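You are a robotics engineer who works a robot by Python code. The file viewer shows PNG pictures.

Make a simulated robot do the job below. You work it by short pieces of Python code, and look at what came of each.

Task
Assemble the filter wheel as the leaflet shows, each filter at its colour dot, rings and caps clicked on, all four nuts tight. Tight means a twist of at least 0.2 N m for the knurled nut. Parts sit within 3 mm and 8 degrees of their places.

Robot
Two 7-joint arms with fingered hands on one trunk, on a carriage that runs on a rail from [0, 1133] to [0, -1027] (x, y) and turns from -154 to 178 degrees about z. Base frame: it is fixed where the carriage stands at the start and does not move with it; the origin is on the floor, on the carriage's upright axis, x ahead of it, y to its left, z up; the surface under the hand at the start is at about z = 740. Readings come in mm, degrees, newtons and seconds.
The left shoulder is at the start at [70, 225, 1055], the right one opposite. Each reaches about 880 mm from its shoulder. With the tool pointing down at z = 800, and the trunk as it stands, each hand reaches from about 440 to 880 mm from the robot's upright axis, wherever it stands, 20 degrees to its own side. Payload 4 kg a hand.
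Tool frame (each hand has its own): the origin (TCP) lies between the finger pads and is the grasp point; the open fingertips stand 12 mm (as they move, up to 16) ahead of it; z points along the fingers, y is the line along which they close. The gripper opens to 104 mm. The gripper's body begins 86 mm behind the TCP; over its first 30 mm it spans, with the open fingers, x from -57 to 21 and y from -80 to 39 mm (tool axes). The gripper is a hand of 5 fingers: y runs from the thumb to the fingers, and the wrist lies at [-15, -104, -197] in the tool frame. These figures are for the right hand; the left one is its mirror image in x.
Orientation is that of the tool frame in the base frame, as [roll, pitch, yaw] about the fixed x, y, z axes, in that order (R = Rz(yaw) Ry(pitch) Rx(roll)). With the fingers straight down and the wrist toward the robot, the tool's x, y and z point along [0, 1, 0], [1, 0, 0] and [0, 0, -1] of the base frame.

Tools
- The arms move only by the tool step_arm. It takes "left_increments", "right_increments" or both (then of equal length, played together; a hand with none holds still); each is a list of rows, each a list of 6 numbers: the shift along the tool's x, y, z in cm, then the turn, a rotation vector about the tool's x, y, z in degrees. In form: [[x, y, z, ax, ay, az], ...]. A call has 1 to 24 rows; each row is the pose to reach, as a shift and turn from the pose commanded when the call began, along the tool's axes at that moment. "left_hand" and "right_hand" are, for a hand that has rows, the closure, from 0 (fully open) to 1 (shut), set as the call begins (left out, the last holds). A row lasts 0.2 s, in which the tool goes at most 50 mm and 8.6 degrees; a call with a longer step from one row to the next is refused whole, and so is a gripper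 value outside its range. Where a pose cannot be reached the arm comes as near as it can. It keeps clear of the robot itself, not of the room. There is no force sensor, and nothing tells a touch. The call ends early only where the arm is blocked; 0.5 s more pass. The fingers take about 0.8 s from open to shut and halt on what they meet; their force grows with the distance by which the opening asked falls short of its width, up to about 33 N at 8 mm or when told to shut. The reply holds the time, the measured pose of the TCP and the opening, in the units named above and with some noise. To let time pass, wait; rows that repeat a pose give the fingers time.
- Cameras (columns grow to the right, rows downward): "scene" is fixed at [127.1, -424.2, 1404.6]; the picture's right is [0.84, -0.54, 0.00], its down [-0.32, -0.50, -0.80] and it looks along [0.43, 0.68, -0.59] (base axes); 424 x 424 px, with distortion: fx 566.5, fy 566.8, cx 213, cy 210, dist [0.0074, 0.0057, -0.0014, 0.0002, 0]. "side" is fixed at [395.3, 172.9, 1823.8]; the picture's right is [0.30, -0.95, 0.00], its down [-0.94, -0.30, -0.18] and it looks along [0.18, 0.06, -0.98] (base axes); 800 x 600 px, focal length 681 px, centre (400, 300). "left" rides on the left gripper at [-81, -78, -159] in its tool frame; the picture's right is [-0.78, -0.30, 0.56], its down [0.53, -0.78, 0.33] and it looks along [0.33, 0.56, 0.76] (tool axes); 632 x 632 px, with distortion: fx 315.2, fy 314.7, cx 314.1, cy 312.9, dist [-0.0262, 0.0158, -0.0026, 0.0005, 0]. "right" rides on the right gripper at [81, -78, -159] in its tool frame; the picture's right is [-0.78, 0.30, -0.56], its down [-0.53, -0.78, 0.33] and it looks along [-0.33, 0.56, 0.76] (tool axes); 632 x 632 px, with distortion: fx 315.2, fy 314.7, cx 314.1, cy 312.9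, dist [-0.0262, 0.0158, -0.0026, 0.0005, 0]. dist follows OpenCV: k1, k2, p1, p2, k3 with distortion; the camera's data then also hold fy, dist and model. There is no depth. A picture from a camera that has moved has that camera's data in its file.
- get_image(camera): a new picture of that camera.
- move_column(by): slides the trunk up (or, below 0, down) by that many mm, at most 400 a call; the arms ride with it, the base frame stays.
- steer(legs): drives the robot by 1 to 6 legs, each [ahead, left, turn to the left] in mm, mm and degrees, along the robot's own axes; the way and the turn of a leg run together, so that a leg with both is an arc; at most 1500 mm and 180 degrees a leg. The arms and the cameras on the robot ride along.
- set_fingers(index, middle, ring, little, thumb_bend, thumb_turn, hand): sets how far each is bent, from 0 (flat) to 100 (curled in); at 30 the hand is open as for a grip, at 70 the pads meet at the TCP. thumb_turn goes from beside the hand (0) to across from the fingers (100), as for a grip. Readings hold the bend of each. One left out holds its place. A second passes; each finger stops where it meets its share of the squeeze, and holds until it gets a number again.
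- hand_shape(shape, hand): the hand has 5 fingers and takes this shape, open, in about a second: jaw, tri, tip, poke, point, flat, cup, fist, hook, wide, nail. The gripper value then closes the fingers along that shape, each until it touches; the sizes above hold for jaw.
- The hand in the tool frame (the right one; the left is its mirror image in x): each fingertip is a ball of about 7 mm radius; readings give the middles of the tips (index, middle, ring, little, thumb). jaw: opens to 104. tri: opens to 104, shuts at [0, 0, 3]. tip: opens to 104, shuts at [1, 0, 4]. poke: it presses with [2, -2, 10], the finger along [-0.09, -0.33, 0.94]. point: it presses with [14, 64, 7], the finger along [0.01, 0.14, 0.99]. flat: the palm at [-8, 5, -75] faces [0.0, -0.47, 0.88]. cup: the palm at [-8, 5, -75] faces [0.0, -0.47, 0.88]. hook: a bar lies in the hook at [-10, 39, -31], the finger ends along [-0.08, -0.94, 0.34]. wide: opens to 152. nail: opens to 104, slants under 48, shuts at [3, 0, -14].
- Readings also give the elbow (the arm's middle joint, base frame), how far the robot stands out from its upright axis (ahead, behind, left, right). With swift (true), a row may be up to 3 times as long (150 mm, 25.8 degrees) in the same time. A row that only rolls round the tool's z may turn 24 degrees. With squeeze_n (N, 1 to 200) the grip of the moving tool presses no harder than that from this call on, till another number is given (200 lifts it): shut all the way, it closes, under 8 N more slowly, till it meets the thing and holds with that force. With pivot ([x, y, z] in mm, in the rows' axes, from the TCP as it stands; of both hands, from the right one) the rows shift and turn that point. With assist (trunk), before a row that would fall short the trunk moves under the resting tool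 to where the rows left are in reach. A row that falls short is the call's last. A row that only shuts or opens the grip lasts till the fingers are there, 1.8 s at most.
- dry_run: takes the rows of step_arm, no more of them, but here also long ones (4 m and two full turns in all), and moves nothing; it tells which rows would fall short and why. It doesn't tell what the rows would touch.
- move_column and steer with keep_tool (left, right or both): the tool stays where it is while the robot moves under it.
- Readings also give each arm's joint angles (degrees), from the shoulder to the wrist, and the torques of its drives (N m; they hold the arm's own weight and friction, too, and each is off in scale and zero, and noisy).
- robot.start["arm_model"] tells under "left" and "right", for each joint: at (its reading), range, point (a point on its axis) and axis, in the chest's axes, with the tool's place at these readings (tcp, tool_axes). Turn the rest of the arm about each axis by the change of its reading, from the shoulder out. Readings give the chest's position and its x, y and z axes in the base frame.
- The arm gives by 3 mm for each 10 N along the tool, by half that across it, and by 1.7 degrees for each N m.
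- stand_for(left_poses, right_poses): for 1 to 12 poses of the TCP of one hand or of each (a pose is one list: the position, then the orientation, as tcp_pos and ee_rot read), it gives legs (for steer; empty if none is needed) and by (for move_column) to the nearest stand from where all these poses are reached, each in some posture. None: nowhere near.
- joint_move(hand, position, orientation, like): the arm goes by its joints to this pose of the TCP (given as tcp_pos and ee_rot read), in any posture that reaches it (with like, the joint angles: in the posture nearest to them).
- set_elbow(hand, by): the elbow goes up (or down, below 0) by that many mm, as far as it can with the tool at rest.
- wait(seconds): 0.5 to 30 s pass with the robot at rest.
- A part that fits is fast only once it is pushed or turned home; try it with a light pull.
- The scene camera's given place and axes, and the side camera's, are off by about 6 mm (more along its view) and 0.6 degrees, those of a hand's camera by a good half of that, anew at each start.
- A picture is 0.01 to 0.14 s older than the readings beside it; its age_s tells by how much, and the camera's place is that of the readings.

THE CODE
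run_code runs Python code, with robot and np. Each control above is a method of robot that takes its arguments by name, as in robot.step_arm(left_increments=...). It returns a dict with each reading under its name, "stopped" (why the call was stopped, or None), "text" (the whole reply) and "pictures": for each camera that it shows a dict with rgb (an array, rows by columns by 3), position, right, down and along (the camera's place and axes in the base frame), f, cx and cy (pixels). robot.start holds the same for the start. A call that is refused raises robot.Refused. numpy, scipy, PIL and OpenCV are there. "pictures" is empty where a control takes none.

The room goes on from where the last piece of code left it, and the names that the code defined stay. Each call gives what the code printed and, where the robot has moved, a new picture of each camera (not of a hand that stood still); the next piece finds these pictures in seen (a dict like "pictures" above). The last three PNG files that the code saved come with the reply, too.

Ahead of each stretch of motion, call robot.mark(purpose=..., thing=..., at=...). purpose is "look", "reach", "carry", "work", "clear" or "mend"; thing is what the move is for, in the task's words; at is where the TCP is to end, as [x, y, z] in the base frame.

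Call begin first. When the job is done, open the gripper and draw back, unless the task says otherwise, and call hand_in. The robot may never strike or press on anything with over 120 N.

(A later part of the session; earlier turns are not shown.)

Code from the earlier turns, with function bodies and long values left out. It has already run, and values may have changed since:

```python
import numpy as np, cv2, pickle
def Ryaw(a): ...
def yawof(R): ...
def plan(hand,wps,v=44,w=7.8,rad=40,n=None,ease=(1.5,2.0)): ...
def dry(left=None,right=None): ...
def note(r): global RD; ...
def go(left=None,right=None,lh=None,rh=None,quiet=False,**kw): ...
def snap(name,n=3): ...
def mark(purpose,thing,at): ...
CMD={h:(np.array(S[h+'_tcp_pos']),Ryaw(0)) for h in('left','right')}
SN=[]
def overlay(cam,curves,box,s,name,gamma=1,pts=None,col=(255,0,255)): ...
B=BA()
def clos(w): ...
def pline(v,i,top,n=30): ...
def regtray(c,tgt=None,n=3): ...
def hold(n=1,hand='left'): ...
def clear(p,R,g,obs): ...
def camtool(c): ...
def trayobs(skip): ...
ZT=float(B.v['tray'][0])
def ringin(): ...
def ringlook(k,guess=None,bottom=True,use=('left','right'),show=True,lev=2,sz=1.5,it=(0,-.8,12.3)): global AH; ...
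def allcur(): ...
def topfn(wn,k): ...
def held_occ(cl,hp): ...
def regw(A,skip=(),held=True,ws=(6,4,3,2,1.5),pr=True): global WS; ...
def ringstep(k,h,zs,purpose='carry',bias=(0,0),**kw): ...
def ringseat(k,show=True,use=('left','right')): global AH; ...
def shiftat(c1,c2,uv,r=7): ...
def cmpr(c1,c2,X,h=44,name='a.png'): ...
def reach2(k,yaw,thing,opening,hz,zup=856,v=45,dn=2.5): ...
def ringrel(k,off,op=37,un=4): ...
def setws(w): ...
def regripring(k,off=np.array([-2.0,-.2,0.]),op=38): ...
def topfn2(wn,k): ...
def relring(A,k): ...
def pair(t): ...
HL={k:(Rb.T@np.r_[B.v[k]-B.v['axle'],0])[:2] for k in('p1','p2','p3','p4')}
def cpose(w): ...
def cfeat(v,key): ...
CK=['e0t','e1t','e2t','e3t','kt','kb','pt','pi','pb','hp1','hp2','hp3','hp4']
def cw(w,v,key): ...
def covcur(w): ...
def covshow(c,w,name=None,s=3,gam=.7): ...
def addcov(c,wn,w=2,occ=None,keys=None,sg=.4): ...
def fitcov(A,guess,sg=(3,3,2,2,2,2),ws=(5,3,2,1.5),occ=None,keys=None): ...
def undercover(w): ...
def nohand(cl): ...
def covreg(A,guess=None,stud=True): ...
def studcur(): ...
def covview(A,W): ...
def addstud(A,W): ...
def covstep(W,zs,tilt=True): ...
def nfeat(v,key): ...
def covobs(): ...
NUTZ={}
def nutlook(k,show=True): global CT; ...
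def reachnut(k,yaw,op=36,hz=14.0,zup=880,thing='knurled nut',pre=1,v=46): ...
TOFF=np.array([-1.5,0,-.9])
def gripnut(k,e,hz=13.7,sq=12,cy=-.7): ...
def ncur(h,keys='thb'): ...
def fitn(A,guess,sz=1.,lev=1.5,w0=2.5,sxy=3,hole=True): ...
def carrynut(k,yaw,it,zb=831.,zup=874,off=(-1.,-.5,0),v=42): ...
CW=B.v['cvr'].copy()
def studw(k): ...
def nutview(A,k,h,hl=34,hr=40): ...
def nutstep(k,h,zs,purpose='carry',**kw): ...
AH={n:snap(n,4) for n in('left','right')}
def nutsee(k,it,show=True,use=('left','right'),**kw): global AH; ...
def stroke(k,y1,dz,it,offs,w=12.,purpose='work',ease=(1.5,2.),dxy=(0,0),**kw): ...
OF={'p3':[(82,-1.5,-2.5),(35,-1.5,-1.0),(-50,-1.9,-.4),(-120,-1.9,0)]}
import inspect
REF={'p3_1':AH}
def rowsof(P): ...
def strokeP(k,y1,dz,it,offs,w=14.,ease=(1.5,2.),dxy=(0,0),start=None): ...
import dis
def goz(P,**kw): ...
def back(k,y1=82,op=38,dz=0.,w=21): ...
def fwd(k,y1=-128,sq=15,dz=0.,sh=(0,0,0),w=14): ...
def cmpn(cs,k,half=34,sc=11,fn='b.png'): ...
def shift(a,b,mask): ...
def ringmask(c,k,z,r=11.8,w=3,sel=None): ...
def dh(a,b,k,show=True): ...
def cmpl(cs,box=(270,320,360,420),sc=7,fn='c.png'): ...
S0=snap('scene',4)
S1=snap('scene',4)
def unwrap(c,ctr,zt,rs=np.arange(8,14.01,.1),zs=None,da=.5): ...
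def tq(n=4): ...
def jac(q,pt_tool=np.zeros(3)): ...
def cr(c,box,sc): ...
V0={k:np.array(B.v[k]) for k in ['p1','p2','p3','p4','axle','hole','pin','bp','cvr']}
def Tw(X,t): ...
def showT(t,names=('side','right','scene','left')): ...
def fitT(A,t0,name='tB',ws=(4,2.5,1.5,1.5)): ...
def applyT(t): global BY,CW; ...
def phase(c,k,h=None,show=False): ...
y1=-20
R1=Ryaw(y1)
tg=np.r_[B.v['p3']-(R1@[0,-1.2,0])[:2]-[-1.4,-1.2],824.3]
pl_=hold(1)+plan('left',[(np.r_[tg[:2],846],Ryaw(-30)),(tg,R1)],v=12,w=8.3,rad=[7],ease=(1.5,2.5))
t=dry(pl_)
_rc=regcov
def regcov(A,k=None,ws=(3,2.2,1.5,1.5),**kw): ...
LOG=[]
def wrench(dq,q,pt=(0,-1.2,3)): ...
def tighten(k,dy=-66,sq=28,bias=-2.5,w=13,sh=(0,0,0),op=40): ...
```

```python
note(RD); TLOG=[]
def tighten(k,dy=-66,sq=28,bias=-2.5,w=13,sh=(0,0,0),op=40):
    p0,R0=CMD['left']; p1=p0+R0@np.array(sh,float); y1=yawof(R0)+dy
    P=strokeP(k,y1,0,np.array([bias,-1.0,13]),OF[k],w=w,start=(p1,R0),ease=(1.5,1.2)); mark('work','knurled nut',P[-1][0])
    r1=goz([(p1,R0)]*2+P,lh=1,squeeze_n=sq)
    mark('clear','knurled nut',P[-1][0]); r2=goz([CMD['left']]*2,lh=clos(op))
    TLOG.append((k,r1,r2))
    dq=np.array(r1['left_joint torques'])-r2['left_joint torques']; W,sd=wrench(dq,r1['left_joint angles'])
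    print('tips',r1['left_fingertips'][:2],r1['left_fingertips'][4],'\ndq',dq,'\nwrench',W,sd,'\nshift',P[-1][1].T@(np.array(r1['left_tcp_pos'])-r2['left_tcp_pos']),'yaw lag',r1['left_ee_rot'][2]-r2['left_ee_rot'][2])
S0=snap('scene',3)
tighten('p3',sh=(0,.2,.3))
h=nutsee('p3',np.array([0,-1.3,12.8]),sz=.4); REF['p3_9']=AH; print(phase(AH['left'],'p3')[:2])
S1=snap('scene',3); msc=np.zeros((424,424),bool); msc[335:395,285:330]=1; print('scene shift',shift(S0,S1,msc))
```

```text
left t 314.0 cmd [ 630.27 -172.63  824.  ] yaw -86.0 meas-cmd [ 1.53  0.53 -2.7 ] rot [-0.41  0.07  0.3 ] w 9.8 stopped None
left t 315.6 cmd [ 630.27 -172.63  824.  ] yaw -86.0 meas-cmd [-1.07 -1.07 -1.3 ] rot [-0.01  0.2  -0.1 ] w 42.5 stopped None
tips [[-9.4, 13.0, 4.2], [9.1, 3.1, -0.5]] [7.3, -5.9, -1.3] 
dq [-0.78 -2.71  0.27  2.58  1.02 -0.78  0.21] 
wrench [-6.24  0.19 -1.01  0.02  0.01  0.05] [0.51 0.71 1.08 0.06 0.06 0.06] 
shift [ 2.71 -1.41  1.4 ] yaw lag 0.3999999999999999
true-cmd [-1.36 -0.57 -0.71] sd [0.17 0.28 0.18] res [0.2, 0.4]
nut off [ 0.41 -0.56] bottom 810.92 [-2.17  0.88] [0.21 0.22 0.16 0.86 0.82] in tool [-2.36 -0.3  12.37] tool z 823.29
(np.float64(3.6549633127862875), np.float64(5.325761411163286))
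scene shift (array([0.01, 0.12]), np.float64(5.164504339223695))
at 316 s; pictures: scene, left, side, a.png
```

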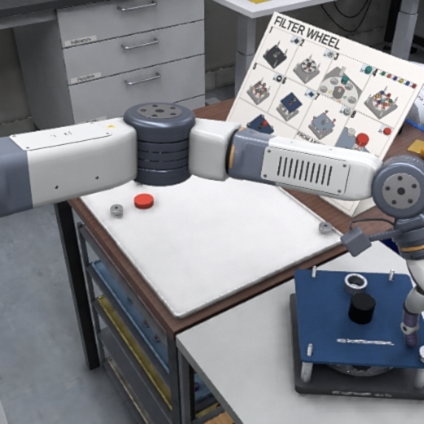

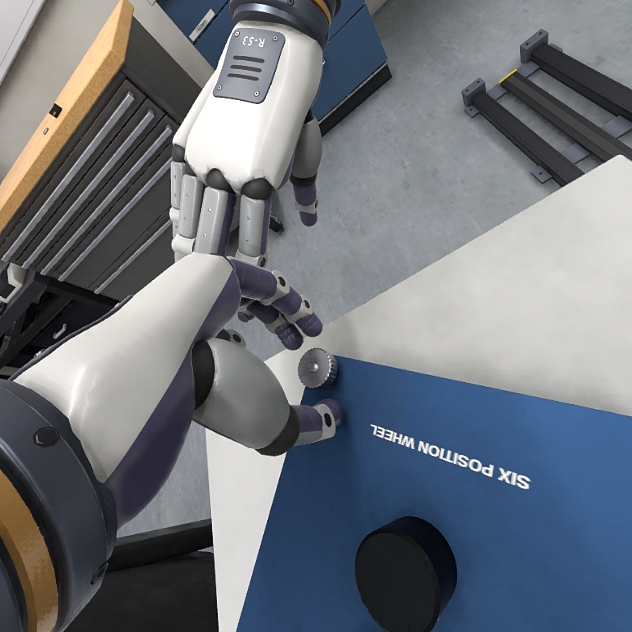

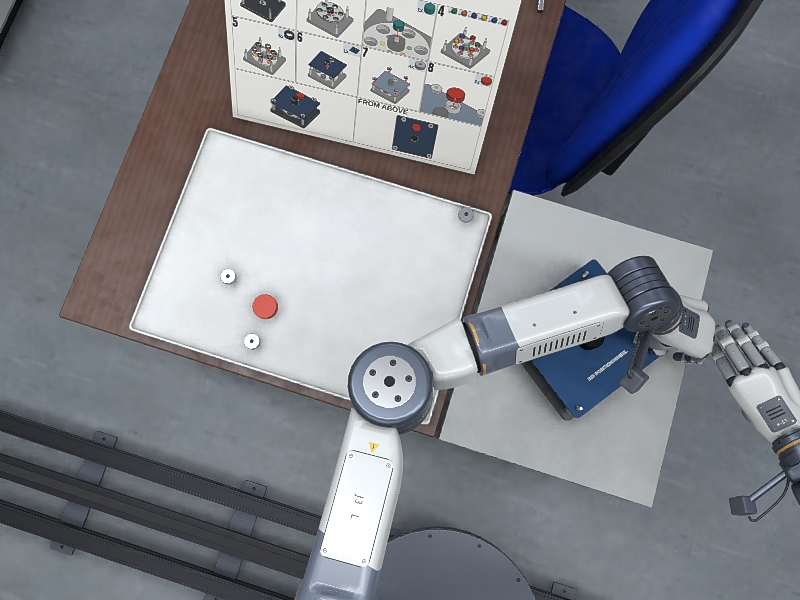

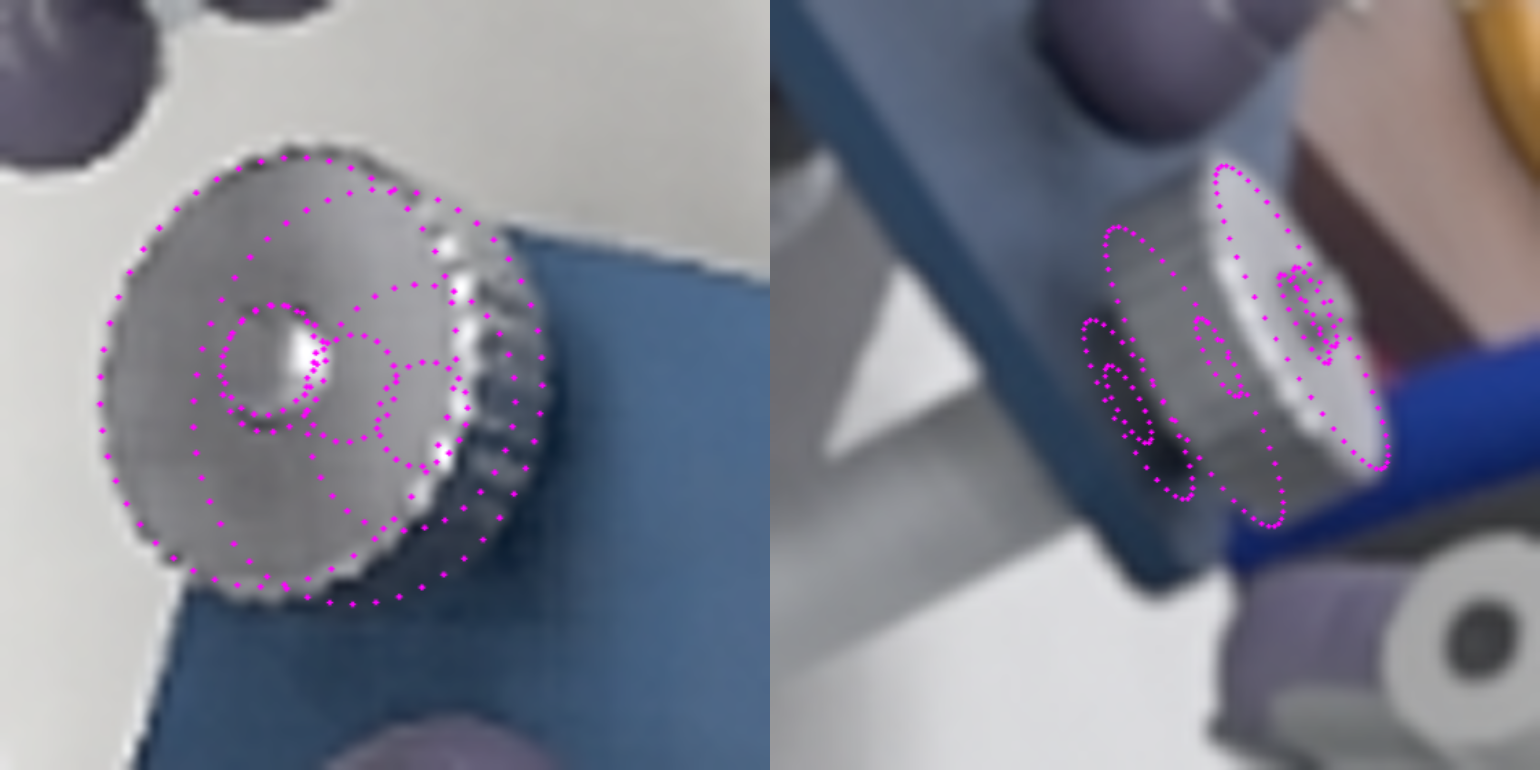

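```python
p3new=B.v['p3'].copy(); B.v['p3']=V0['p3'].copy()
for a,b in (('p3_4','p3_5'),('p3_5','p3_6'),('p3_4','p3_6'),('p3_6','p3_7a')): print(a,b); dh(REF[a]['right'],REF[b]['right'],'p3')
cmpn([REF['p3_5']['right'],REF['p3_6']['right']],'p3',fn='a.png')
B.v['p3']=p3new
dh(REF['p3_8']['right'],REF['p3_9']['right'],'p3')
rds={}
for c_ in SN:
    rds[c_.rd['time_s']]=c_.rd
T_=sorted(rds); print(len(T_))
for t_ in T_:
    r=rds[t_]
    if t_>225: print(t_,r['left_ee_rot'],r['left_gripper_width'],r['left_joint torques'])
j7=np.array([rds[t_]['left_joint torques'][6] for t_ in T_ if rds[t_]['left_gripper_width']>34 and abs(abs(rds[t_]['left_ee_rot'][0])-180)<1 and abs(rds[t_]['left_ee_rot'][1])<1]); print(len(j7),j7.mean(),j7.std(),j7)
```

```text
p3_4 p3_5
nut [-0.8   0.77] -0.71 ref [-0.26  0.16] net dz -0.51
p3_5 p3_6
nut [-0.24  0.36] -0.26 ref [-0.35 -0.07] net dz -0.07
p3_4 p3_6
nut [-0.82  1.41] -0.93 ref [-0.57  0.08] net dz -0.57
p3_6 p3_7a
nut [-0.29  0.5 ] -0.33 ref [-0.02  0.5 ] net dz -0.16
nut [0.03 0.23] -0.05 ref [-0.14  0.26] net dz 0.12
144
226.1 [179.8, 0.0, 104.0] 24.9 [17.8, 0.31, 6.71, -1.42, -0.81, 0.08, 0.01]
227.7 [179.6, 0.3, 104.0] 24.7 [16.31, -0.09, 5.31, -1.11, -0.3, 0.24, -0.04]
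228.6 [179.8, 0.1, 103.9] 23.5 [19.98, -0.25, 7.42, -1.84, -0.96, -0.22, 0.0]
232.6 [-179.7, -0.2, 80.0] 35.7 [11.77, -0.55, 6.17, -1.16, 0.17, 0.83, 0.05]
233.9 [-179.7, -0.2, 80.0] 41.2 [11.75, 1.15, 6.22, -1.92, 0.33, 0.66, -0.04]
235.5 [-179.8, -0.2, 80.0] 27.3 [12.58, 1.06, 5.86, -1.79, 0.13, 0.72, 0.05]
240.2 [179.9, 0.1, 129.1] 24.5 [20.9, 0.87, 7.88, -1.82, -1.15, -0.48, 0.08]
241.5 [179.6, -0.1, 128.6] 24.5 [20.98, 0.26, 7.81, -2.43, -1.33, -0.44, 0.12]
242.7 [179.3, 0.4, 128.5] 25.0 [20.33, 0.68, 7.54, -2.21, -1.06, -0.37, 0.05]
246.6 [-179.9, 0.1, 160.0] 36.7 [12.69, -1.63, 6.09, -0.37, -0.42, -0.59, 0.01]
248.2 [180.0, 0.1, 160.2] 15.2 [12.43, -1.25, 5.31, -0.09, -0.36, -0.35, 0.0]
251.6 [179.9, 0.0, 171.9] 14.8 [20.21, 1.12, 2.81, -1.98, -0.55, -0.39, 0.06]
252.4 [-180.0, 0.0, 171.9] 14.8 [19.84, 0.74, 2.73, -1.5, -0.39, -0.5, 0.04]
253.3 [-180.0, 0.0, 171.9] 14.6 [19.12, 0.69, 2.46, -2.12, -0.69, -0.76, 0.02]
254.2 [-180.0, 0.0, 172.0] 15.4 [19.59, 0.66, 2.38, -1.86, -0.77, -0.62, 0.08]
254.8 [179.9, 0.0, 171.9] 15.6 [19.62, 2.48, 2.19, -2.18, -0.99, -0.68, 0.14]
258.7 [179.9, 0.0, -4.1] 14.3 [18.94, -0.2, 6.34, 0.4, 0.41, 0.56, -0.06]
261.2 [179.9, 0.1, 172.1] 39.4 [19.41, -0.32, 2.65, -0.68, -0.58, -0.55, 0.0]
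265.4 [179.9, 0.0, -38.2] 15.4 [21.68, -1.02, 4.36, 1.08, 0.76, -0.35, 0.04]
268.4 [-179.8, 0.2, 172.1] 38.7 [18.97, -0.12, 3.02, -0.31, -0.57, -0.36, -0.04]
273.2 [179.7, -0.1, -37.7] 15.3 [22.32, -2.13, 4.97, 1.46, 1.01, 0.84, -0.13]
276.1 [-179.9, 0.0, 172.1] 38.8 [19.03, -0.05, 3.11, -0.35, -0.55, -0.52, 0.04]
281.5 [179.5, 0.0, -37.8] 15.5 [21.33, -3.38, 4.9, 2.25, 1.51, 0.2, 0.02]
284.5 [-179.9, 0.0, 171.9] 39.3 [20.16, -0.12, 2.96, -0.18, -0.57, -0.54, 0.0]
289.5 [179.7, 0.0, -38.0] 18.7 [21.59, -2.05, 4.69, 1.46, 1.04, 0.02, 0.03]
292.5 [-179.8, -0.1, 171.9] 38.9 [19.38, -0.55, 2.7, -0.25, -0.53, -0.45, -0.03]
297.4 [179.5, -0.3, -38.0] 16.9 [21.35, -2.61, 4.39, 1.87, 1.29, -0.3, 0.0]
299.4 [180.0, 0.1, 60.0] 37.4 [19.41, -0.48, 7.34, -0.52, -0.46, 0.42, -0.04]
301.9 [-179.8, 0.0, 34.7] 13.7 [20.05, 1.56, 8.25, -1.53, -0.86, 1.14, -0.13]
303.4 [180.0, 0.2, 5.4] 12.2 [22.03, -0.06, 7.72, 0.21, -0.12, 1.19, -0.27]
305.6 [179.7, 0.1, 4.5] 0.0 [21.59, 5.32, 6.53, -3.97, -1.78, 0.78, -0.35]
307.1 [180.0, 0.0, 5.1] 0.0 [19.97, -0.68, 7.29, 0.2, 0.26, 0.76, 0.02]
310.9 [179.8, -0.2, 70.0] 39.9 [19.81, 0.14, 7.14, -0.5, -0.72, 0.33, 0.05]
315.6 [-180.0, 0.2, 3.9] 42.5 [21.09, -0.64, 6.9, 0.63, 0.34, 0.67, 0.04]
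39 0.014615384615384617 0.033192998477525264 [ 0.01  0.05 -0.02  0.01 -0.03  0.05 -0.02 -0.02  0.04 -0.01  0.   -0.04  0.01  0.01 -0.01  0.06 -0.01  0.04  0.07  0.    0.02  0.07  0.05  0.05  0.03  0.03
  0.04  0.05  0.05 -0.04  0.01  0.   -0.04  0.04  0.   -0.03 -0.04  0.05  0.04]
at 316 s; pictures: a.png, b.png
```

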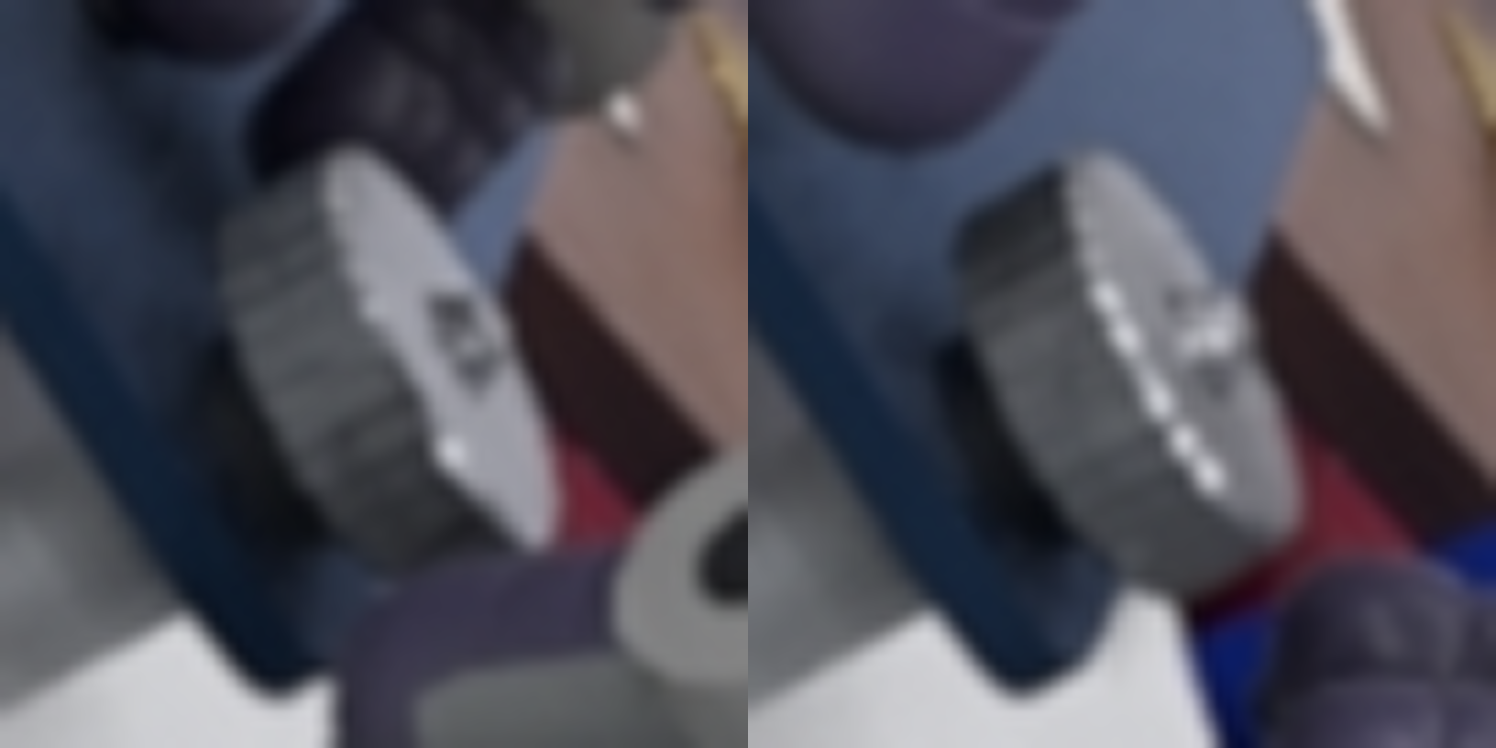

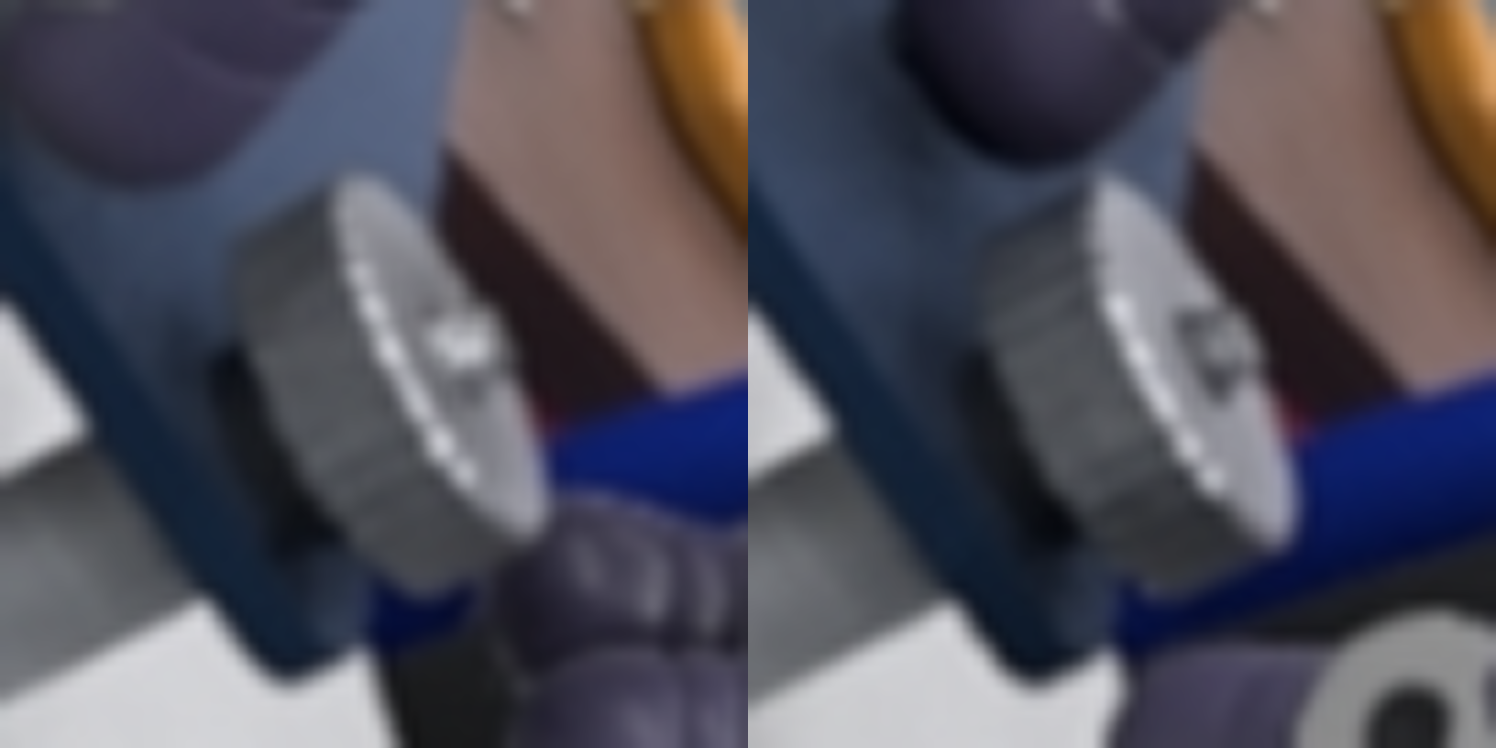

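```python
def tighten(k,dy=-66,sq=30,wd=9,bias=-.5,w=13,sh=(0,0,0),op=40):
    p0,R0=CMD['left']; p1=p0+R0@np.array(sh,float); y1=yawof(R0)+dy
    P=strokeP(k,y1,0,np.array([bias,-1.0,13]),OF[k],w=w,start=(p1,R0),ease=(1.5,1.2)); mark('work','knurled nut',P[-1][0])
    r1=goz([(p1,R0)]*2+P,lh=clos(wd),squeeze_n=sq); c1=snap('left',1)
    mark('clear','knurled nut',P[-1][0]); r2=goz([CMD['left']]*1,lh=clos(op))
    TLOG.append((k,r1,r2,c1))
    dq=np.array(r1['left_joint torques'])-r2['left_joint torques']; dq[6]=r1['left_joint torques'][6]-.015; W,sd=wrench(dq,r1['left_joint angles'])
    print('tips',r1['left_fingertips'][:2],r1['left_fingertips'][4],'\ndq',dq,'\nwrench',W,sd,'\nshift',P[-1][1].T@(np.array(r1['left_tcp_pos'])-r2['left_tcp_pos']),'yaw lag',r1['left_ee_rot'][2]-r2['left_ee_rot'][2]); return c1
OF['p3']=[(82,-1.3,-1.0),(-20,-1.85,-1.1),(-86,-1.7,-.2),(-135,-1.3,-.4)]
c1=tighten('p3',dy=-41,sh=(-1.9,.7,-.3))
h=nutsee('p3',np.array([0,-1.3,12.8]),sz=.4,show=False); REF['p3_10']=AH; print(phase(AH['left'],'p3')[:2])
regcov({'left':c1}); print(phase(c1,'p3')[:2]); cmpl([c1,AH['left']])
S1=snap('scene',3); print('scene shift',shift(S0,S1,msc))
```

```text
left t 317.4 cmd [ 627.25 -173.26  824.3 ] yaw -127.0 meas-cmd [-0.55 -0.24 -1.1 ] rot [-0.24  0.18  0.2 ] w 13.5 stopped None
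left t 318.9 cmd [ 627.25 -173.26  824.3 ] yaw -127.0 meas-cmd [-0.45 -0.44 -1.1 ] rot [0.12 0.16 0.2 ] w 39.3 stopped None
tips [[-8.7, 12.5, 4.1], [9.7, 12.6, 3.0]] [-8.1, -14.1, 2.0] 
dq [ 0.39 -0.53 -0.18  0.59  0.07  0.13 -0.15] 
wrench [ 0.92  0.61  0.22  0.01 -0.    0.15] [0.57 0.6  1.2  0.06 0.06 0.06] 
shift [-0.2 -0.1 -0. ] yaw lag 0.0
true-cmd [-0.95 -0.96 -2.19] sd [0.25 0.16 0.08] res [0.38, 0.36]
nut off [ 0.39 -1.64] bottom 809.70 [-2.98 -0.07] [0.27 0.28 0.24 0.98 1.08] in tool [ 0.08 -0.21 12.41] tool z 822.11
(np.float64(3.4868527242736183), np.float64(3.2946715802610225))
true-cmd [-0.97  0.82 -0.27] sd [0.15 0.15 0.08] res [0.65]
(np.float64(4.886659617577664), np.float64(4.981973080033196))
scene shift (array([0.06, 0.12]), np.float64(5.50828100516694))
at 319 s; pictures: scene, left, side, c.png
```

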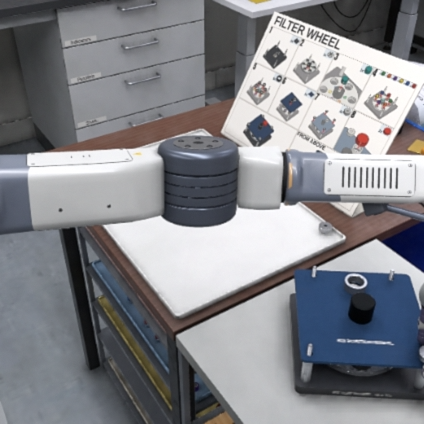

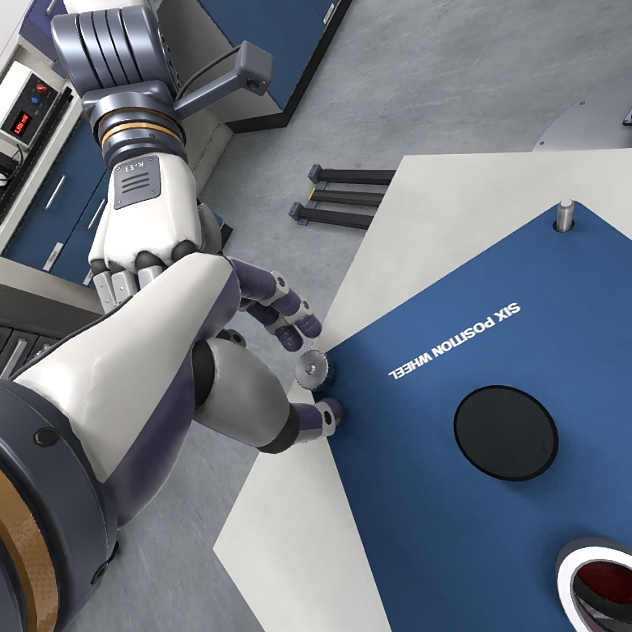

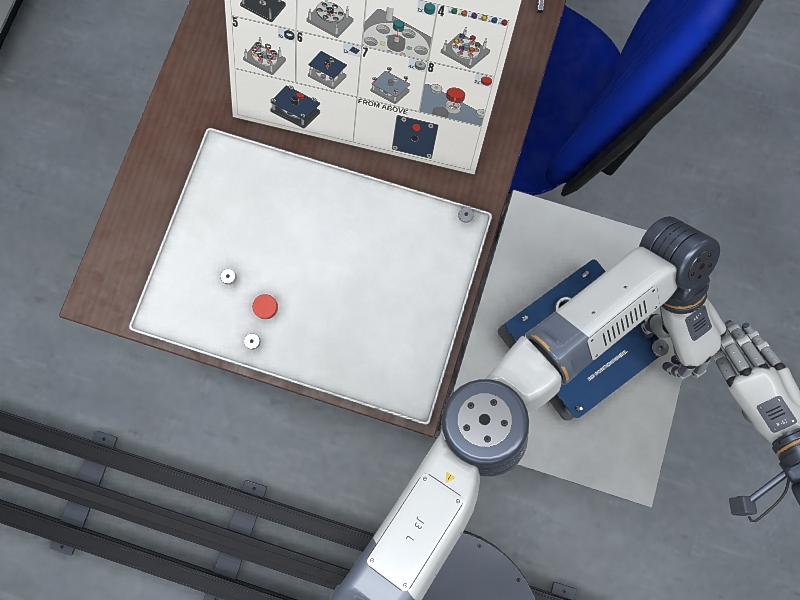

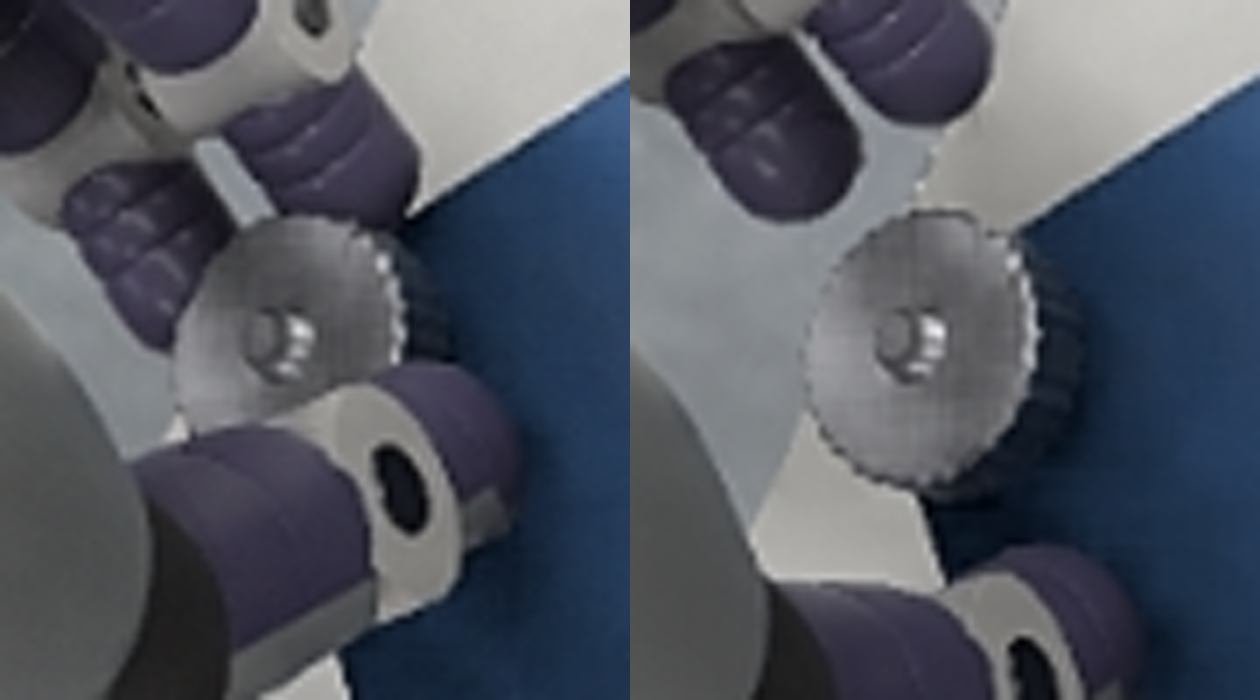

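```python
NUTZ['p3']=824.3
def yr(k,z=827,ys=range(-150,151,15)):
    out=[]
    for sgn in(1,-1):
        ok=0
        for y in range(60,151,5):
            P=[(np.r_[B.v[k],860],Ryaw(-60)),(np.r_[B.v[k],z],Ryaw(0)),(np.r_[B.v[k],z],Ryaw(sgn*y))]
            if 'short' in dry(P): break
            ok=y
        out.append(sgn*ok)
    return out
for k in ['p1','p2','p4']: print(k,yr(k))
for y in (-30,0,30,60): print(y,clear(np.r_[B.v['nD'],ZT+14],Ryaw(y),26.5,trayobs('nD')),'short' in dry([(np.r_[600,0,880],Ryaw(-60)),(np.r_[B.v['nD'],ZT+14],Ryaw(y))]))
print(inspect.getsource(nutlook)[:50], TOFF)
```

```text
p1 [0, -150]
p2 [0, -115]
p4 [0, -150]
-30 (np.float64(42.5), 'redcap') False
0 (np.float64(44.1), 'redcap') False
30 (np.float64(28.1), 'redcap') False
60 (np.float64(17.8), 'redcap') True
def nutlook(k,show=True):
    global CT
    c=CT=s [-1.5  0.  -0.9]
at 319 s; pictures: scene, side
```

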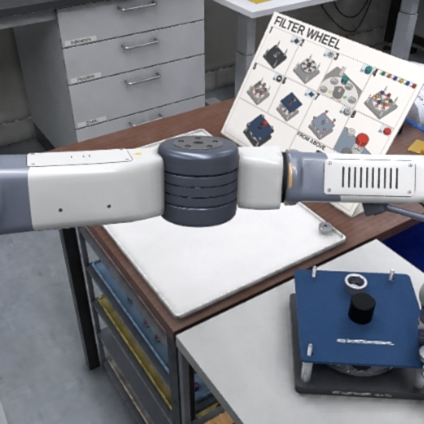

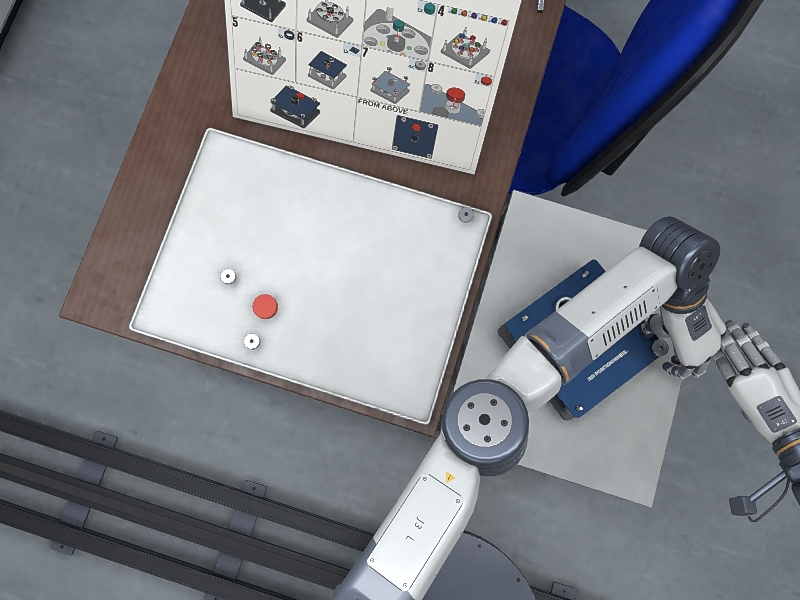

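```python
def dryz(P): return robot.dry_run(left_increments=rowsof(P))['text']
def yr(k,z=827):
    out=[]
    for sgn in(1,-1):
        ok=0
        for y in range(70,171,5):
            P=[(np.r_[B.v[k],860],Ryaw(-60)),(np.r_[B.v[k],z],Ryaw(0)),(np.r_[B.v[k],z],Ryaw(sgn*y/2)),(np.r_[B.v[k],z],Ryaw(sgn*y))]
            if 'short' in dryz(P): break
            ok=y
        out.append(sgn*ok)
    return out
for k in ['p1','p2','p4']: print(k,yr(k))
reachnut('nD',20,op=37,hz=14,zup=880,pre=0)
e=nutlook('nD')
```

```text
p1 [135, -170]
p2 [90, -115]
p4 [115, -170]
tray clearance (np.float64(33.5), 'redcap')
23  (np.float64(25.2), 'knob')
left t 323.9 cmd [545.4  494.18 759.43] yaw 20.0 meas-cmd [-1.6  -1.08  0.77] rot [-0.19 -0.07  0.  ] w 38.0 stopped None
['redcap', 'nB', 'nD'] true-cmd [-0.82 -0.58 -0.34] meas-cmd [-1.6  -1.08  0.77] sd [0.18 0.19 0.12] part in tool [ 0.83 -1.05 14.56]
at 324 s; pictures: scene, left, side, a.png
```

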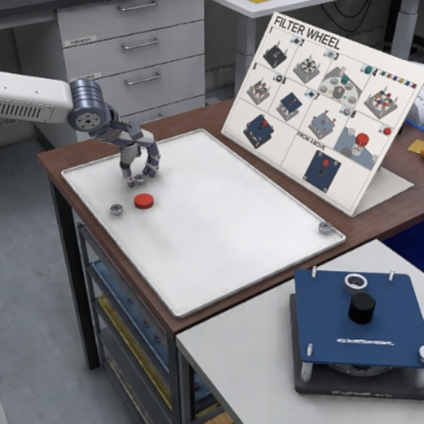

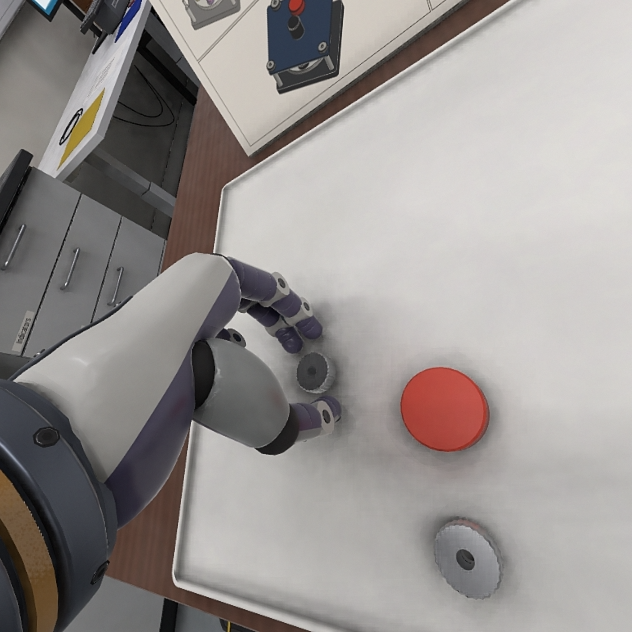

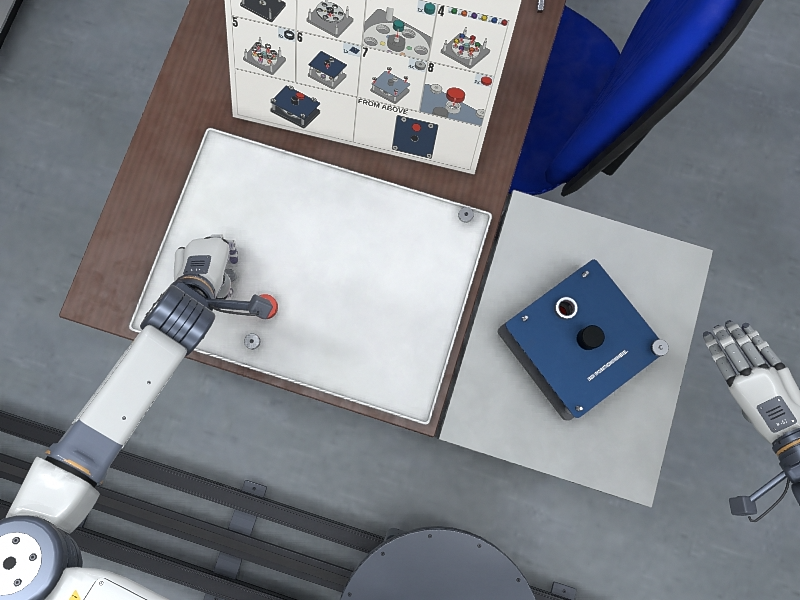

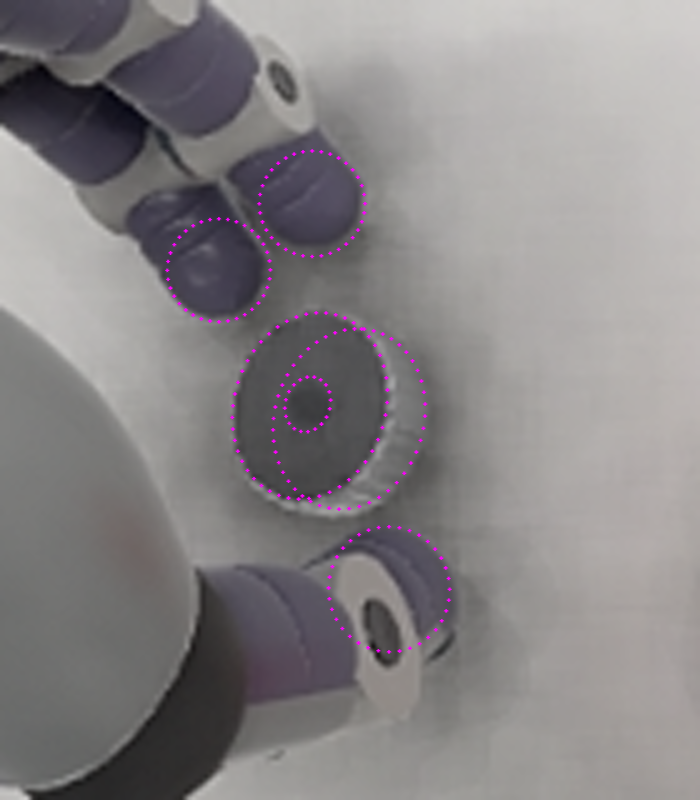

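```python
c=gripnut('nD',e); p,R=camtool(c)
h,sd=fitn({'left':c},np.r_[p[:2]+(R@[0,-1.3,0])[:2],ZT+.3,0,0],sz=.4); it=R.T@(h[:3]-p); print(h,sd,it)
overlay(c,ncur(h,'thb'),(250,290,390,450),5,'a.png',.8)
```

```text
corr [-0.61  0.66 -0.86]
left t 324.8 cmd [544.8  494.84 758.57] yaw 20.0 meas-cmd [-1.9  -1.54  1.03] rot [-0.19 -0.07  0.  ] w 21.5 stopped None
[[-8.0, 17.4, 3.7], [9.3, 14.8, 4.3]] [-0.9, -19.3, 3.7]
height over tray 13.29 old place in tool [ 0.02 -0.43 13.29]
[542.75 493.45 744.64  -0.48   0.3 ] [0.29 0.36 0.38 0.94 1.19] [-0.28 -1.17 13.18]
at 325 s; pictures: scene, left, side, a.png
```

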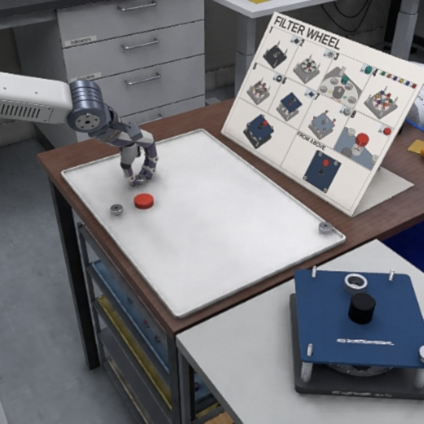

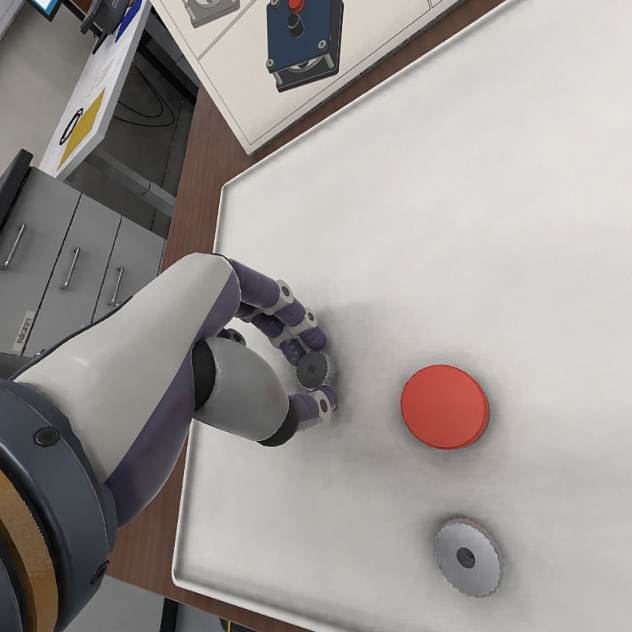

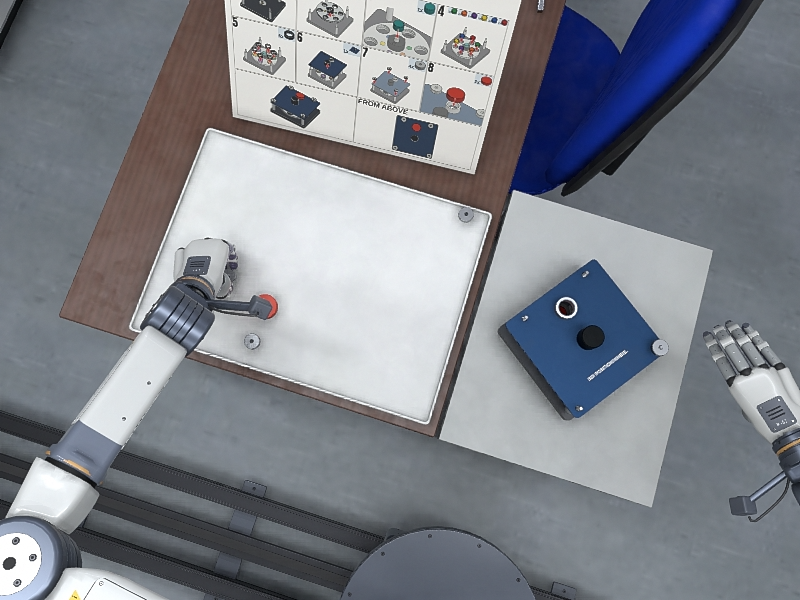

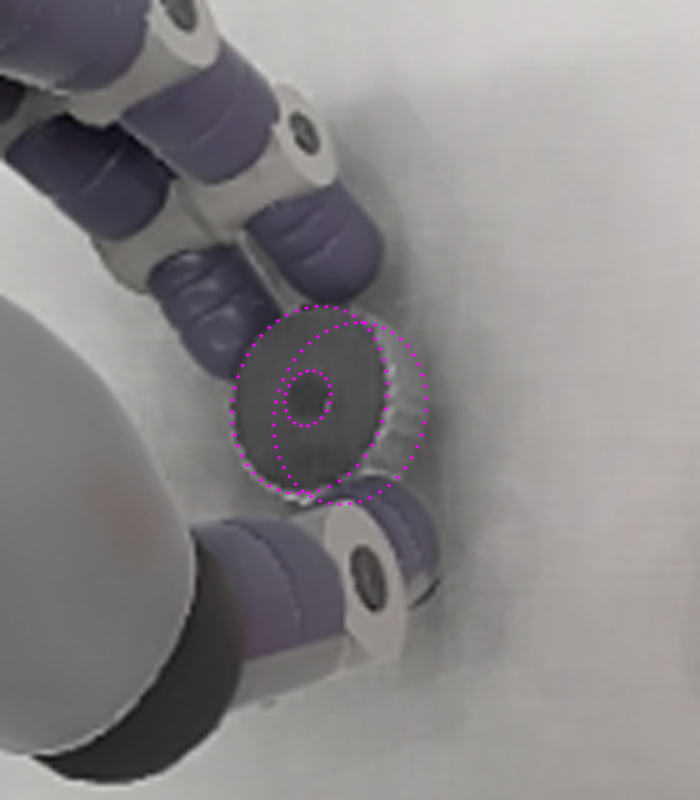

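```python
c0=c; c=snap('left',4); regtray(c); p,R=camtool(c)
h,sd=fitn({'left':c},np.r_[p[:2]+(R@[0,-1.3,0])[:2],ZT+.3,0,0],sz=.4); it=R.T@(h[:3]-p); print(h,sd,it)
cmpl([c0,c])
```

```text
[542.76 493.46 744.64  -0.46   0.29] [0.29 0.36 0.38 0.94 1.19] [-0.26 -1.15 13.21]
at 325 s; pictures: c.png
```

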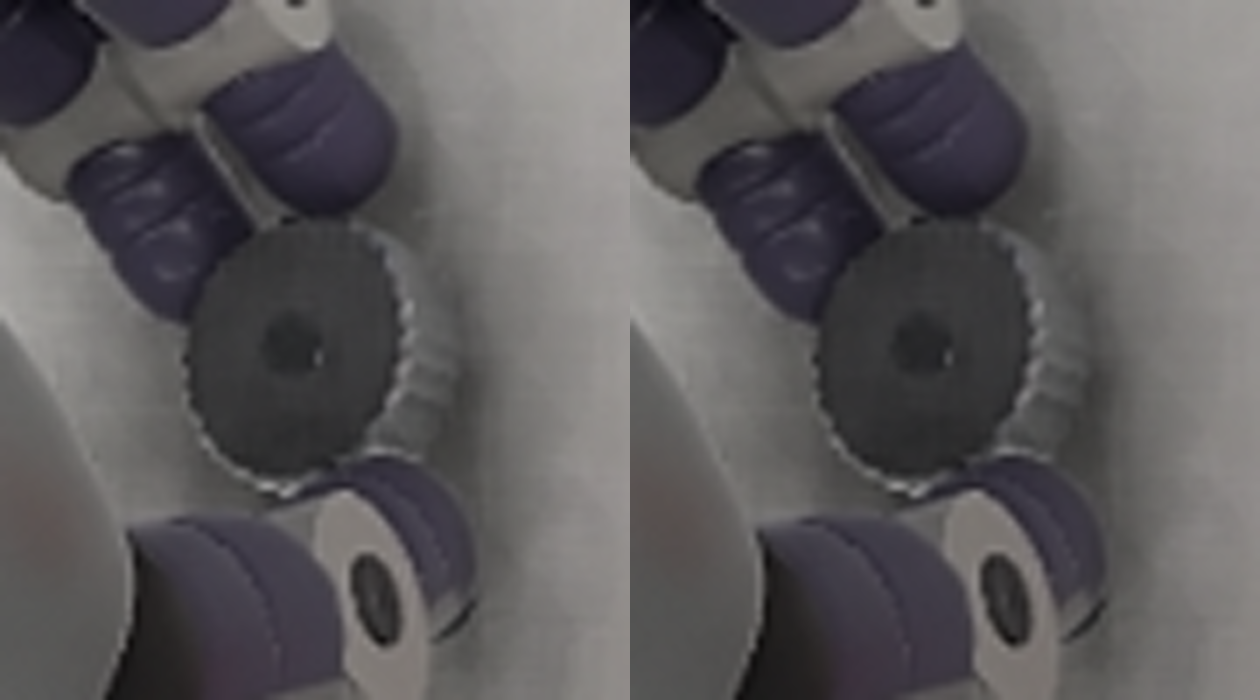

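```python
note(robot.wait(seconds=.5)); print(RD['left_gripper_width'],RD['left_fingertips'])
c0=c; c=snap('left',4); regtray(c); p,R=camtool(c)
h,sd=fitn({'left':c},np.r_[p[:2]+(R@[0,-1.3,0])[:2],ZT+.3,0,0],sz=.4); it=R.T@(h[:3]-p); print(h,sd,it)
cmpl([c0,c])
```

```text
19.4 [[-7.4, 15.7, 4.6], [8.9, 13.2, 3.8], [24.7, -6.9, -56.2], [36.2, -7.9, -63.1], [-0.2, -18.8, 2.7]]
[542.63 493.44 744.75  -0.4    0.13] [0.31 0.36 0.38 0.98 1.26] [-0.3  -1.25 13.19]
at 325 s; pictures: scene, side, c.png
```

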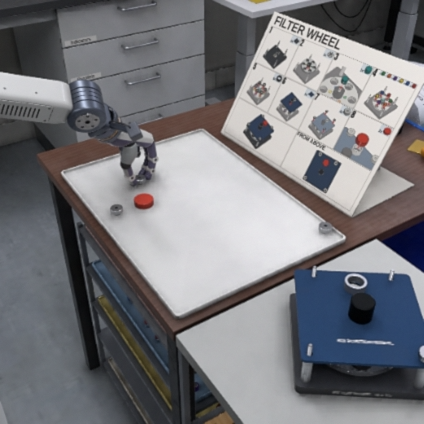

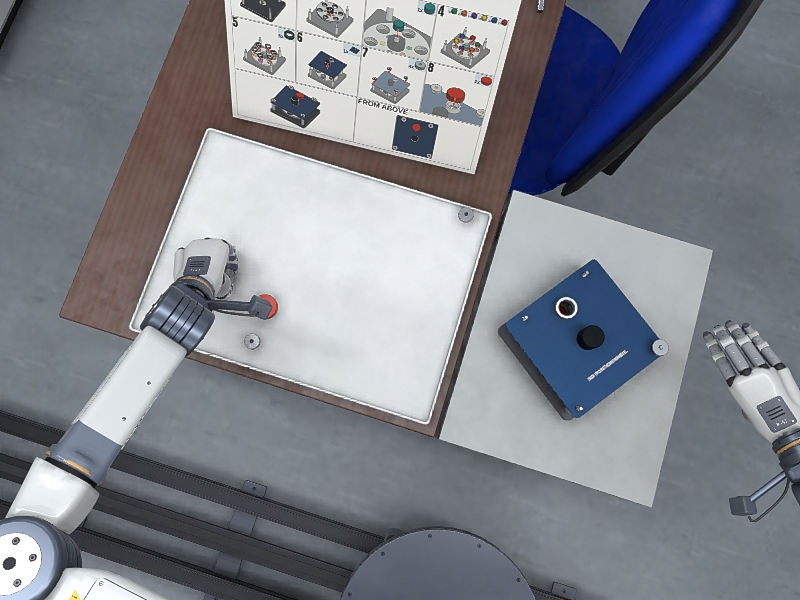

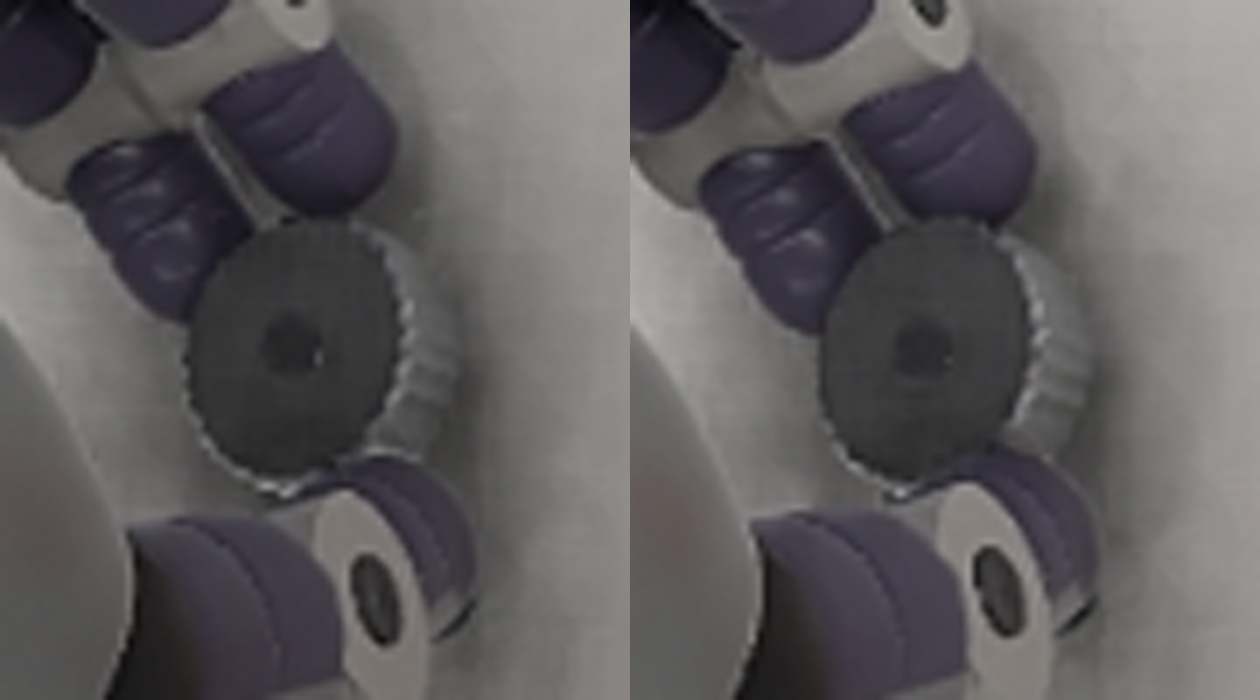

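```python
it=np.array([-.3,-1.3,13.3])
carrynut('p1',128,it,zb=830,off=(-1.4,-1.,0))
h=nutsee('p1',it,use=('left',),sz=.4); print(RD['left_gripper_width'],RD["left joints allow a turn about the tool's z of"])
c=AH['left']; overlay(c,[cw(CW,B.v,k) for k in CK]+[pline(B.v,i,1) for i in range(4)]+sum([studw(k) for k in HL],[]),(150,150,632,632),3,'b.png',.8)
```

```text
18 (np.float64(28.2), 'port') 
left t 329.5 cmd [608.89  30.99 843.3 ] yaw 128.0 meas-cmd [-2.39 -0.19 -0.8 ] rot [ 0.33 -0.25  0.  ] w 17.0 stopped None
true-cmd [-0.99  0.68  0.19] sd [0.2  0.23 0.16] res [0.87, 0.43]
nut off [1.25 2.49] bottom 830.16 [ 0.73 -1.15] [0.37 0.28 0.38 1.19 0.98] in tool [-1.37 -1.18 13.34] tool z 843.49
17.0 [160.0, 0.0]
at 329 s; pictures: scene, left, side, a.png, b.png
```

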